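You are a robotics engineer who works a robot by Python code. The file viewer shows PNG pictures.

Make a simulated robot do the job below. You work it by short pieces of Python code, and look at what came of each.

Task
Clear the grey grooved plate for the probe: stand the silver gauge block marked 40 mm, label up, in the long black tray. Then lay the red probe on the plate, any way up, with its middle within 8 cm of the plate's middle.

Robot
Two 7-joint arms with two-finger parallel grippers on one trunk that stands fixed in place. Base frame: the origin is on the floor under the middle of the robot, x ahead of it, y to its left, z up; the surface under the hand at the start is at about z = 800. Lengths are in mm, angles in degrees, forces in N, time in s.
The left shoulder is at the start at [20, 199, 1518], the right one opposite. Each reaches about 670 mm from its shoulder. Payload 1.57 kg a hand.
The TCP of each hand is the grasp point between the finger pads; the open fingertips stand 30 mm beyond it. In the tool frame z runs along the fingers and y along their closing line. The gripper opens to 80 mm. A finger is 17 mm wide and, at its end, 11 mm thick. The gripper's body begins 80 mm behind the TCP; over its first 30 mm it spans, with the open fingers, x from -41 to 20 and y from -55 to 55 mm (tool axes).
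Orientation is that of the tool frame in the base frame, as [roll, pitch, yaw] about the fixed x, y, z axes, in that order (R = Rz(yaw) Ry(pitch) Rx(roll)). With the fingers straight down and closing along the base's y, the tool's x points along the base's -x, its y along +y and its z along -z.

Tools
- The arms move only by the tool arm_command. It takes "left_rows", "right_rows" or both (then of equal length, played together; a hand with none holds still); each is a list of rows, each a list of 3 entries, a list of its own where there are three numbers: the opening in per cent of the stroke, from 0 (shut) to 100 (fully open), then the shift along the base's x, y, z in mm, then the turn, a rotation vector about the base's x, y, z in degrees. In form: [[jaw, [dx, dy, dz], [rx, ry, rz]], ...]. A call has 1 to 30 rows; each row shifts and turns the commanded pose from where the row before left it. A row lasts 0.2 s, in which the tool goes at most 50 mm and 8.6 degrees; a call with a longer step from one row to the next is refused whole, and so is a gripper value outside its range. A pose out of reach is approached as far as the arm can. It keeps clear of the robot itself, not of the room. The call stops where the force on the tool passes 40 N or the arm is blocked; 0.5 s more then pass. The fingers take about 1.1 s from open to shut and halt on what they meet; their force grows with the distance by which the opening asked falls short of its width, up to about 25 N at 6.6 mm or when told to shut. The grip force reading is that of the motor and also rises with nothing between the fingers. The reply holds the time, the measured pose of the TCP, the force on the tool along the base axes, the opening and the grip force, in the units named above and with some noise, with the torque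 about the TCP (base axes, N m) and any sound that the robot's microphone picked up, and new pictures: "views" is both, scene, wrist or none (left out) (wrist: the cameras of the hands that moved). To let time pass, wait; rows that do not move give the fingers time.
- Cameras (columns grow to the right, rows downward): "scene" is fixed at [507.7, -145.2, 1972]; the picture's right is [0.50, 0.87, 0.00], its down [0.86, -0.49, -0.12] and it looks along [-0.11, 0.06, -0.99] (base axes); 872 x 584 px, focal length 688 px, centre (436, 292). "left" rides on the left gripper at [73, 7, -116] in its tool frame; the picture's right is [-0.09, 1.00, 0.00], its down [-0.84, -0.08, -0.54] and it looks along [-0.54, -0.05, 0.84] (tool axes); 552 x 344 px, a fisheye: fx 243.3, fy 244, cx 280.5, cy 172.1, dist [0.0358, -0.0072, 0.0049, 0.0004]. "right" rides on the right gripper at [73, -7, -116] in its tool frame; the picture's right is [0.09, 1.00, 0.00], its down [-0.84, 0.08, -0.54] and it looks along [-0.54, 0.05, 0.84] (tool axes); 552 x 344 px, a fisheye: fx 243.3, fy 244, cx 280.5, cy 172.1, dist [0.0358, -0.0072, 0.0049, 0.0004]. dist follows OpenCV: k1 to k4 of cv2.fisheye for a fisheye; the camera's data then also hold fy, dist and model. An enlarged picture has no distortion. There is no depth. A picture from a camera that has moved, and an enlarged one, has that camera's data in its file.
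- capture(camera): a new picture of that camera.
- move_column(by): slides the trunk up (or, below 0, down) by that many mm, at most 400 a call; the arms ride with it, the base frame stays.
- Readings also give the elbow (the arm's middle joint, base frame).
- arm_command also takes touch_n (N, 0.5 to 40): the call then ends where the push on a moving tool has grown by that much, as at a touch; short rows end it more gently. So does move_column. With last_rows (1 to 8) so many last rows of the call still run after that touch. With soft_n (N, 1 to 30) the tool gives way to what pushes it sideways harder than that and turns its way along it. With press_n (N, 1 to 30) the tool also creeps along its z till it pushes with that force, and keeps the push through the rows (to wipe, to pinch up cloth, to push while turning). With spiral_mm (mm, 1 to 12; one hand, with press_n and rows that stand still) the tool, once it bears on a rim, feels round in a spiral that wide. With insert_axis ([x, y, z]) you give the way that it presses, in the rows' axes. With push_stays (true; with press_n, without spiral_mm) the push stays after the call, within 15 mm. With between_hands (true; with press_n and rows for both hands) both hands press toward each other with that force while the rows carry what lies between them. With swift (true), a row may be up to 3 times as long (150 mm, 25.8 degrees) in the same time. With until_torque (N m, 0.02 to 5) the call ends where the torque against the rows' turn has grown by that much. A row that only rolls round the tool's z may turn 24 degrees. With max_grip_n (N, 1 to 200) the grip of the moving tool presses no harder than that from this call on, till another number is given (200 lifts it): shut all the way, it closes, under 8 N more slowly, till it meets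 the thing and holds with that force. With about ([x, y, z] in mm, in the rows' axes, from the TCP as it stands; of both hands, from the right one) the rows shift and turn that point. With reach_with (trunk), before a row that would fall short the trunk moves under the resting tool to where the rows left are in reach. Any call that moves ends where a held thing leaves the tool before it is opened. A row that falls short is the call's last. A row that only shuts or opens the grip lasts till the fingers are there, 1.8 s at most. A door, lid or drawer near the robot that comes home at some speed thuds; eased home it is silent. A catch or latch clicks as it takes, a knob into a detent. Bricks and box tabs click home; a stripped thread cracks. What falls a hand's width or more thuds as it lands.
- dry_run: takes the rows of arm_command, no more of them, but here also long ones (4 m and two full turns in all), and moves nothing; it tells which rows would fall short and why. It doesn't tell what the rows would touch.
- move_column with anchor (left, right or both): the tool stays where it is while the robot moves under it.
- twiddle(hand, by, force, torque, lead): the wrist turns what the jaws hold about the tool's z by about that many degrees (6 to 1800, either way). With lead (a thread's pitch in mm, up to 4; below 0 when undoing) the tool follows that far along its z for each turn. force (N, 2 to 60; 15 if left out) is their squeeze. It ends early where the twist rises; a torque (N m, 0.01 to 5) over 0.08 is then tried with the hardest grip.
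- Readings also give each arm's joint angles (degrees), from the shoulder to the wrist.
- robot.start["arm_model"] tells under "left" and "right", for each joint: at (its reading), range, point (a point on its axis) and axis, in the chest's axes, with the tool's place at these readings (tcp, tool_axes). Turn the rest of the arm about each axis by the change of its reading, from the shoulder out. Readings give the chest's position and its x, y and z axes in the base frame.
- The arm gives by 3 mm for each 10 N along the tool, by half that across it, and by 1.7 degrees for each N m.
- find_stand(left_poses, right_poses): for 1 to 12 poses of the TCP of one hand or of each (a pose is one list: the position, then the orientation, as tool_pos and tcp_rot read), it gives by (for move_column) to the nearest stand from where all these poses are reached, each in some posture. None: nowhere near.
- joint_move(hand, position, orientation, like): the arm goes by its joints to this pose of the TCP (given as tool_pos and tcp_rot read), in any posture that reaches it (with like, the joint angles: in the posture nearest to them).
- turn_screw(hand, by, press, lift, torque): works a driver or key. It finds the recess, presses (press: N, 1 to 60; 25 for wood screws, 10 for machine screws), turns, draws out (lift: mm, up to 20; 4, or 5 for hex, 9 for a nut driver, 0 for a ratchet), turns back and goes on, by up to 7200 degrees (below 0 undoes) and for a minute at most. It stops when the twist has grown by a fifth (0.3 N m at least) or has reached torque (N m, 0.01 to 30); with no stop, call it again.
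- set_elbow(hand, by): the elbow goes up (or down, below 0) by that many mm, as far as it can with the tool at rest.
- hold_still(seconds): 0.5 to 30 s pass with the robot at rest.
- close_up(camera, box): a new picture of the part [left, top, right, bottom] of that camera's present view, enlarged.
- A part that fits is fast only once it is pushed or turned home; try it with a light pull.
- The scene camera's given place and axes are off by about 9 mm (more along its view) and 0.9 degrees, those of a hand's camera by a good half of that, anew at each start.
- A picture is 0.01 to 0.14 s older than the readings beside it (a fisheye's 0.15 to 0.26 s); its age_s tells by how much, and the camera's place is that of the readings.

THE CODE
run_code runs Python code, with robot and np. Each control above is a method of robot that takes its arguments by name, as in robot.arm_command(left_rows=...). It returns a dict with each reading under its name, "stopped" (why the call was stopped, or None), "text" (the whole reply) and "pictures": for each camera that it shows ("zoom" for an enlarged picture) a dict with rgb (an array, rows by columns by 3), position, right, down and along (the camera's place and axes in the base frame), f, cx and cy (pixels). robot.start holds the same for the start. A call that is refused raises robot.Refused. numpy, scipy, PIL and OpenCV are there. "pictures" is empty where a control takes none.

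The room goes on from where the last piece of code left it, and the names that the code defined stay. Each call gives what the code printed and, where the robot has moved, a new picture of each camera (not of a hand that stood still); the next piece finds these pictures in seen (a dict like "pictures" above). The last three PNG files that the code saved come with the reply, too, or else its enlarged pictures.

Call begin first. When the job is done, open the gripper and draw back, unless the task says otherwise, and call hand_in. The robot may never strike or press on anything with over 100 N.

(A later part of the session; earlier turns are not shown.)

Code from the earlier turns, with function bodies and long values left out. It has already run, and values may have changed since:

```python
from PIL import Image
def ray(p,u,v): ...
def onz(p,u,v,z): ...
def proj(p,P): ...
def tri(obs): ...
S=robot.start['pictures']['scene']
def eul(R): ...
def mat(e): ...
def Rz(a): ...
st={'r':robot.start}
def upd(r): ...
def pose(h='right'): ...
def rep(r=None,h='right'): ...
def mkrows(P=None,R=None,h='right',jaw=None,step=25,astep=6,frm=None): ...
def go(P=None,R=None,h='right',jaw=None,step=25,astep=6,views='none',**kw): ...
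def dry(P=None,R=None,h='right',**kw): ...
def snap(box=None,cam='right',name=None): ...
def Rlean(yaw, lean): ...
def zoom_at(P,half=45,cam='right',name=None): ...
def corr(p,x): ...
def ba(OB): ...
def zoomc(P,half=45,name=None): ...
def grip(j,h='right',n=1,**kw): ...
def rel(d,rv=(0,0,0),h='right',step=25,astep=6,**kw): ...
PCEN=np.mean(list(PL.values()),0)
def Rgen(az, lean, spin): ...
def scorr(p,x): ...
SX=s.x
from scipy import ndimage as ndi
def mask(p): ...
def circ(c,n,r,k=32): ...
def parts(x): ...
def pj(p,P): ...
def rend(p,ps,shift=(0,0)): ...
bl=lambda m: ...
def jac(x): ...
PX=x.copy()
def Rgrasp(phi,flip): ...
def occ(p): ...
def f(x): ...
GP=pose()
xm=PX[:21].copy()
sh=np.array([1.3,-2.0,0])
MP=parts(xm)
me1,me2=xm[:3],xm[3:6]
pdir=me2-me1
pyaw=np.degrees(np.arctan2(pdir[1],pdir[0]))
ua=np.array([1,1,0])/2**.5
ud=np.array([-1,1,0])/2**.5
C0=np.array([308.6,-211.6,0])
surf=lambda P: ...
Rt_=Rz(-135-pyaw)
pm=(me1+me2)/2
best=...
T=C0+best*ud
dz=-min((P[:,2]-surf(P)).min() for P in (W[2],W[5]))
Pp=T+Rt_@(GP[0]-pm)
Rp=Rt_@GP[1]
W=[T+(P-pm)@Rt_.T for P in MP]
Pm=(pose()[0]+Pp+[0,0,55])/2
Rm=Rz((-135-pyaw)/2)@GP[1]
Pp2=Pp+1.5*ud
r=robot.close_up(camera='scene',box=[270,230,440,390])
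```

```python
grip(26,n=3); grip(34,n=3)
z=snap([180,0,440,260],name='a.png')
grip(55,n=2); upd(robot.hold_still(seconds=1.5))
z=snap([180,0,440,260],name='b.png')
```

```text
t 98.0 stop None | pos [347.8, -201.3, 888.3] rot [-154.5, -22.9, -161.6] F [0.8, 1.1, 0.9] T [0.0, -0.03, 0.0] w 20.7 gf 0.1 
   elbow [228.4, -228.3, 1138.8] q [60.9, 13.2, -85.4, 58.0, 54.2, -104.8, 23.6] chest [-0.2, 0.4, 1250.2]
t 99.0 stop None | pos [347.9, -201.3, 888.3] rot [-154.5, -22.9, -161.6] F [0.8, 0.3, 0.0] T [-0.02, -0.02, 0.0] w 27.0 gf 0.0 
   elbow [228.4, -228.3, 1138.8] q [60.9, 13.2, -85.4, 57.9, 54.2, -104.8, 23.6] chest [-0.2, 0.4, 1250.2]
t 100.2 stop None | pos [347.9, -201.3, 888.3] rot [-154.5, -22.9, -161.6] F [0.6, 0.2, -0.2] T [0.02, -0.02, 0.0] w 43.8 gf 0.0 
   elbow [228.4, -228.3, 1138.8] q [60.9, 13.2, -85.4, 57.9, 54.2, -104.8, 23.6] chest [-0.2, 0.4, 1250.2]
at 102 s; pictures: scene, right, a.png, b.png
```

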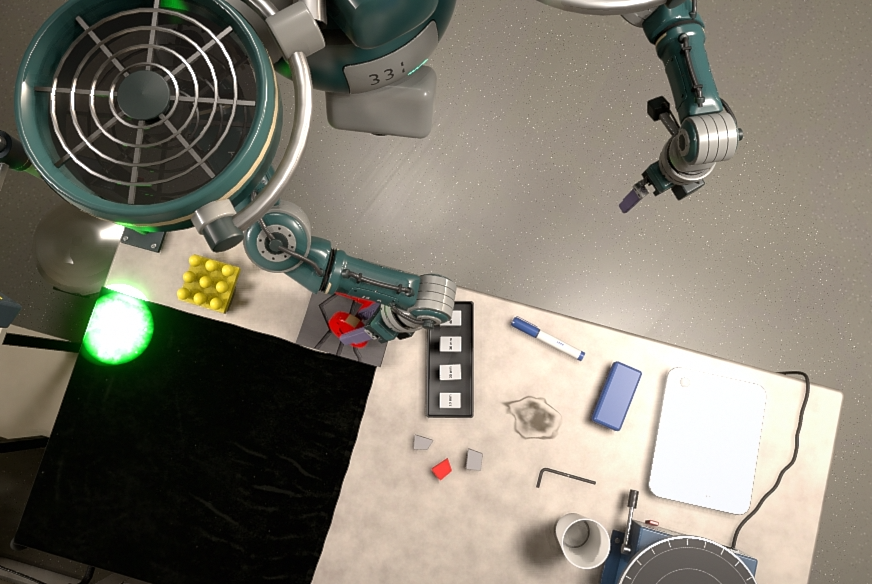

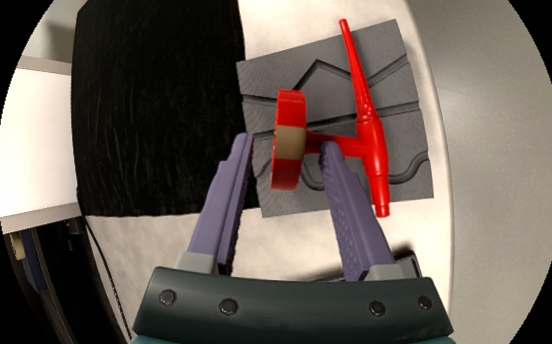

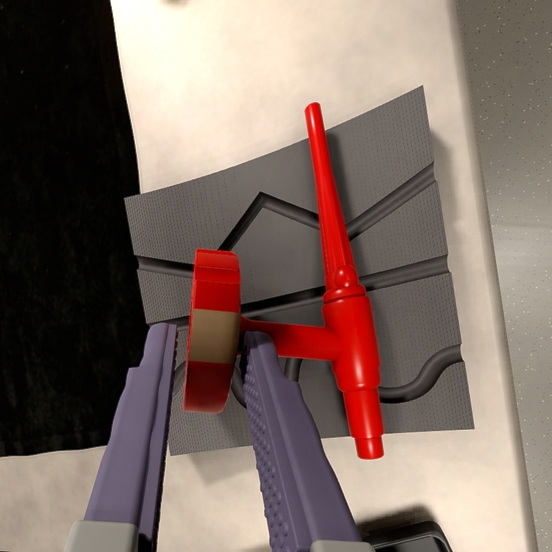

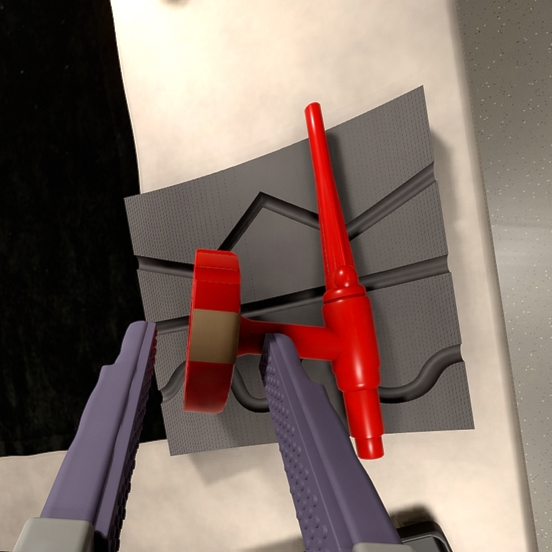

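```python
p0,Rt=pose()
rel(-35*Rt[:,2],step=6,touch_n=4)
upd(robot.move_column(by=200)); rep()
dry([300,-40,1130],Rlean(0,0)); go([300,-40,1130],Rlean(0,0),jaw=100,step=20,astep=5)
upd(robot.move_column(by=68)); upd(robot.hold_still(seconds=3)); rep(); rep(h='left')
zf=snap([285,245,485,430],'scene','a.png')
sf=snap(cam='scene')
d=np.abs(sf['rgb'].astype(int)-S['rgb'].astype(int)).max(2); Image.fromarray(np.clip(d*3,0,255).astype(np.uint8)).save('b.png')
```

```text
t 103.5 stop None | pos [355.4, -184.0, 917.7] rot [-154.5, -22.8, -161.7] F [0.4, 0.0, -0.1] T [-0.01, 0.02, 0.03] w 43.8 gf 0.0 
   elbow [235.4, -215.9, 1145.7] q [64.3, 10.8, -83.6, 58.0, 55.5, -109.4, 23.8] chest [-0.2, 0.4, 1250.2]
t 106.6 stop None | pos [356.6, -184.7, 1116.7] rot [-154.5, -22.9, -161.6] F [0.5, -0.2, -0.5] T [-0.01, 0.02, 0.02] w 43.8 gf 0.0 
   elbow [235.8, -220.9, 1349.9] q [64.5, 10.7, -84.3, 57.7, 56.0, -109.0, 23.9] chest [-0.3, -0.6, 1450.2]
every row is in reach
t 108.8 stop None | pos [299.6, -38.5, 1130.3] rot [179.7, -0.1, 180.0] F [-0.7, -0.5, 0.0] T [0.02, 0.0, 0.01] w 79.9 gf 0.1 
   elbow [224.2, -245.1, 1330.7] q [58.0, 17.9, -77.0, 98.5, 60.4, -95.8, 75.6] chest [-0.3, -0.6, 1449.8]
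t 113.2 stop None | pos [300.2, -38.6, 1199.1] rot [179.7, -0.1, 180.0] F [-0.2, -0.5, -0.3] T [-0.02, 0.03, 0.0] w 79.9 gf 0.0 
   elbow [222.7, -247.1, 1398.1] q [58.1, 17.9, -77.0, 98.4, 60.5, -95.8, 75.4] chest [0.1, -1.4, 1517.4]
t 113.2 stop None | pos [397.7, 295.4, 1236.8] rot [-180.0, 0.0, 180.0] F [-0.7, -0.3, 0.2] T [-0.03, 0.01, 0.02] w 80.2 gf 0.1 
   elbow [183.8, 353.1, 1430.8] q [56.2, 44.6, -49.7, 75.9, 63.4, -97.8, 21.1] chest [0.1, -1.4, 1517.4]
at 113 s; pictures: scene, right, left, a.png, b.png
```

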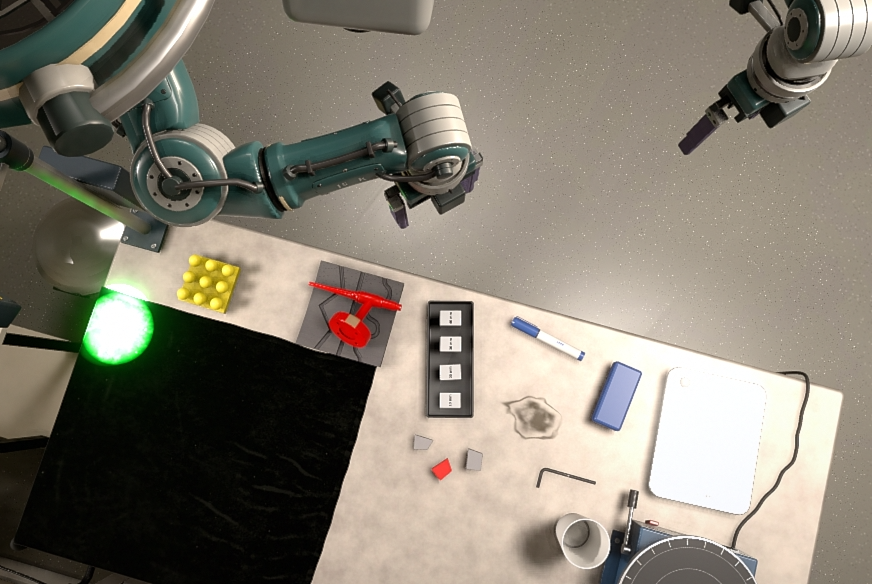

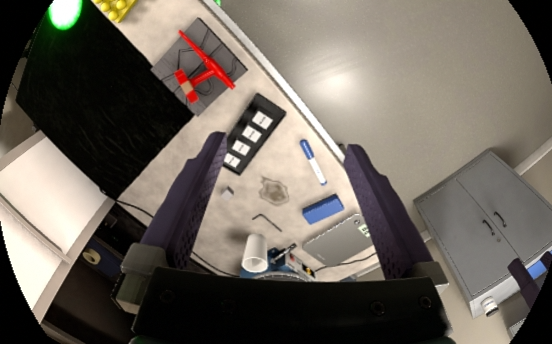

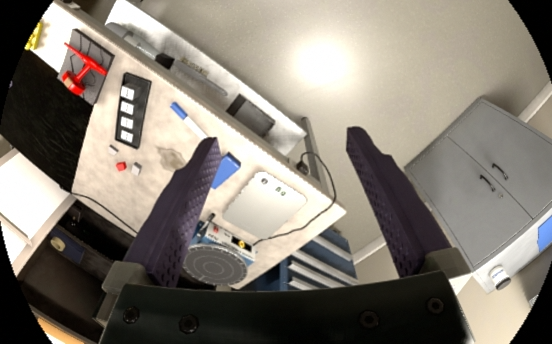

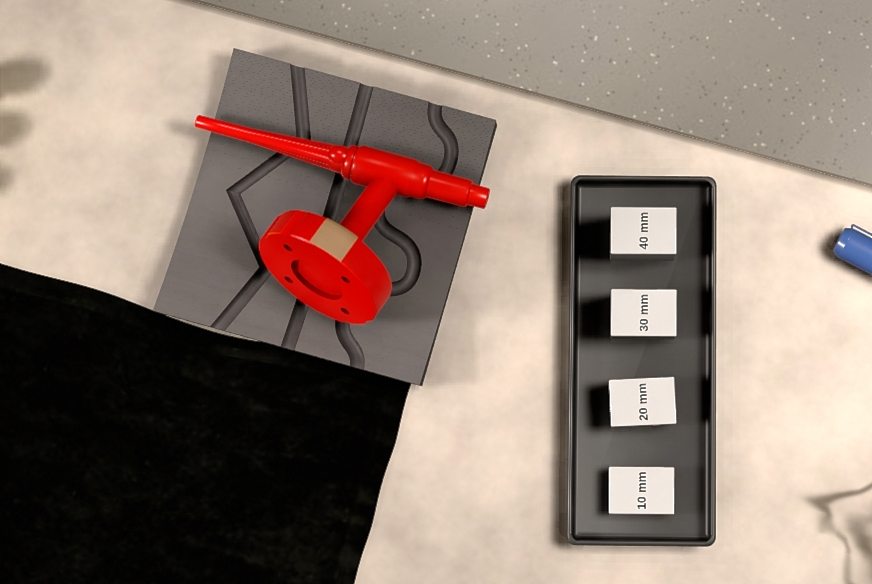

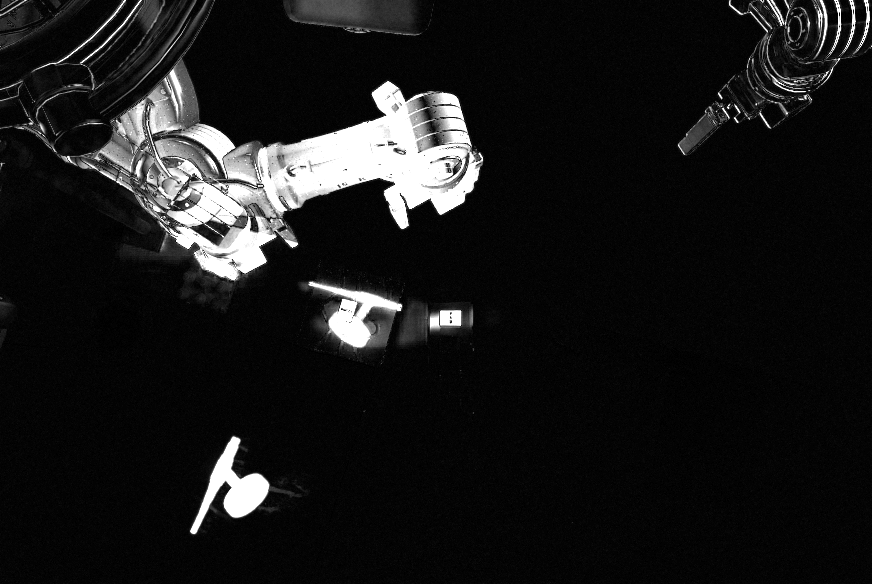

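```python
zz=scorr(zf,SX)
for k,(a,b,zh) in {'pen middle':(343,160,819),'disc':(325,268,846),'stem':(362,217,832)}.items():
    P=onz(zz,a,b,zh); print(k,P,np.linalg.norm(P[:2]-PCEN[:2]).round(1))
upd(robot.hold_still(seconds=10)); z2=snap([285,245,485,430],'scene','a.png')
m1,m2=mask(zf),mask(z2); print(np.array(ndi.center_of_mass(m1)),np.array(ndi.center_of_mass(m2)))
```

```text
pen middle [ 288.4 -189.5  819. ] 29.9
disc [ 339.7 -224.4  846. ] 33.6
stem [ 323.2 -194.9  832. ] 22.1
[222.6 341.5] [222.6 341.5]
at 123 s; pictures: scene, a.png
```

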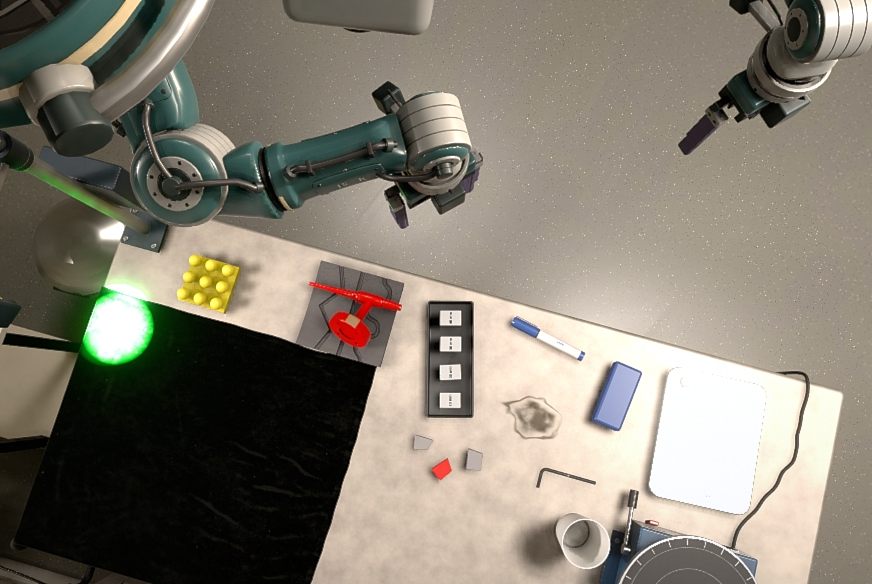

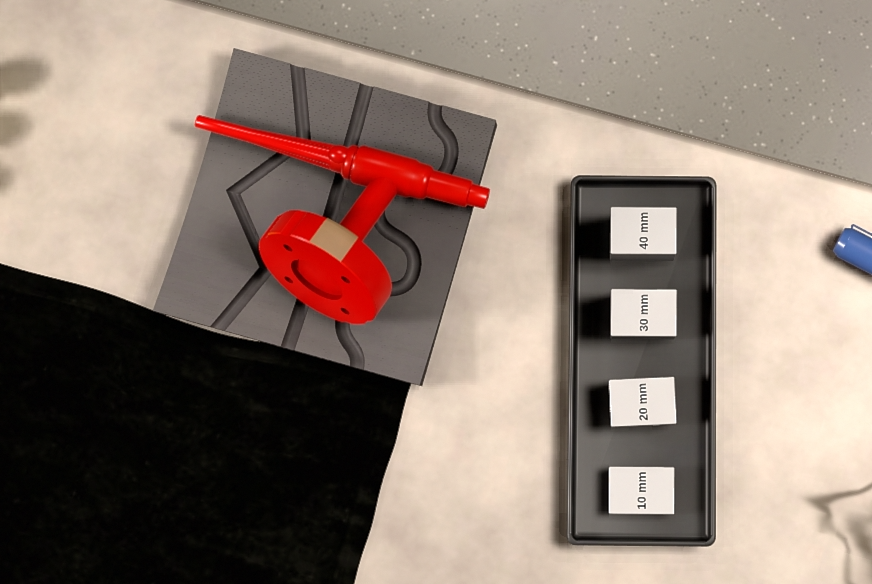

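Request:
hand_in()

```text
Handed in.
```

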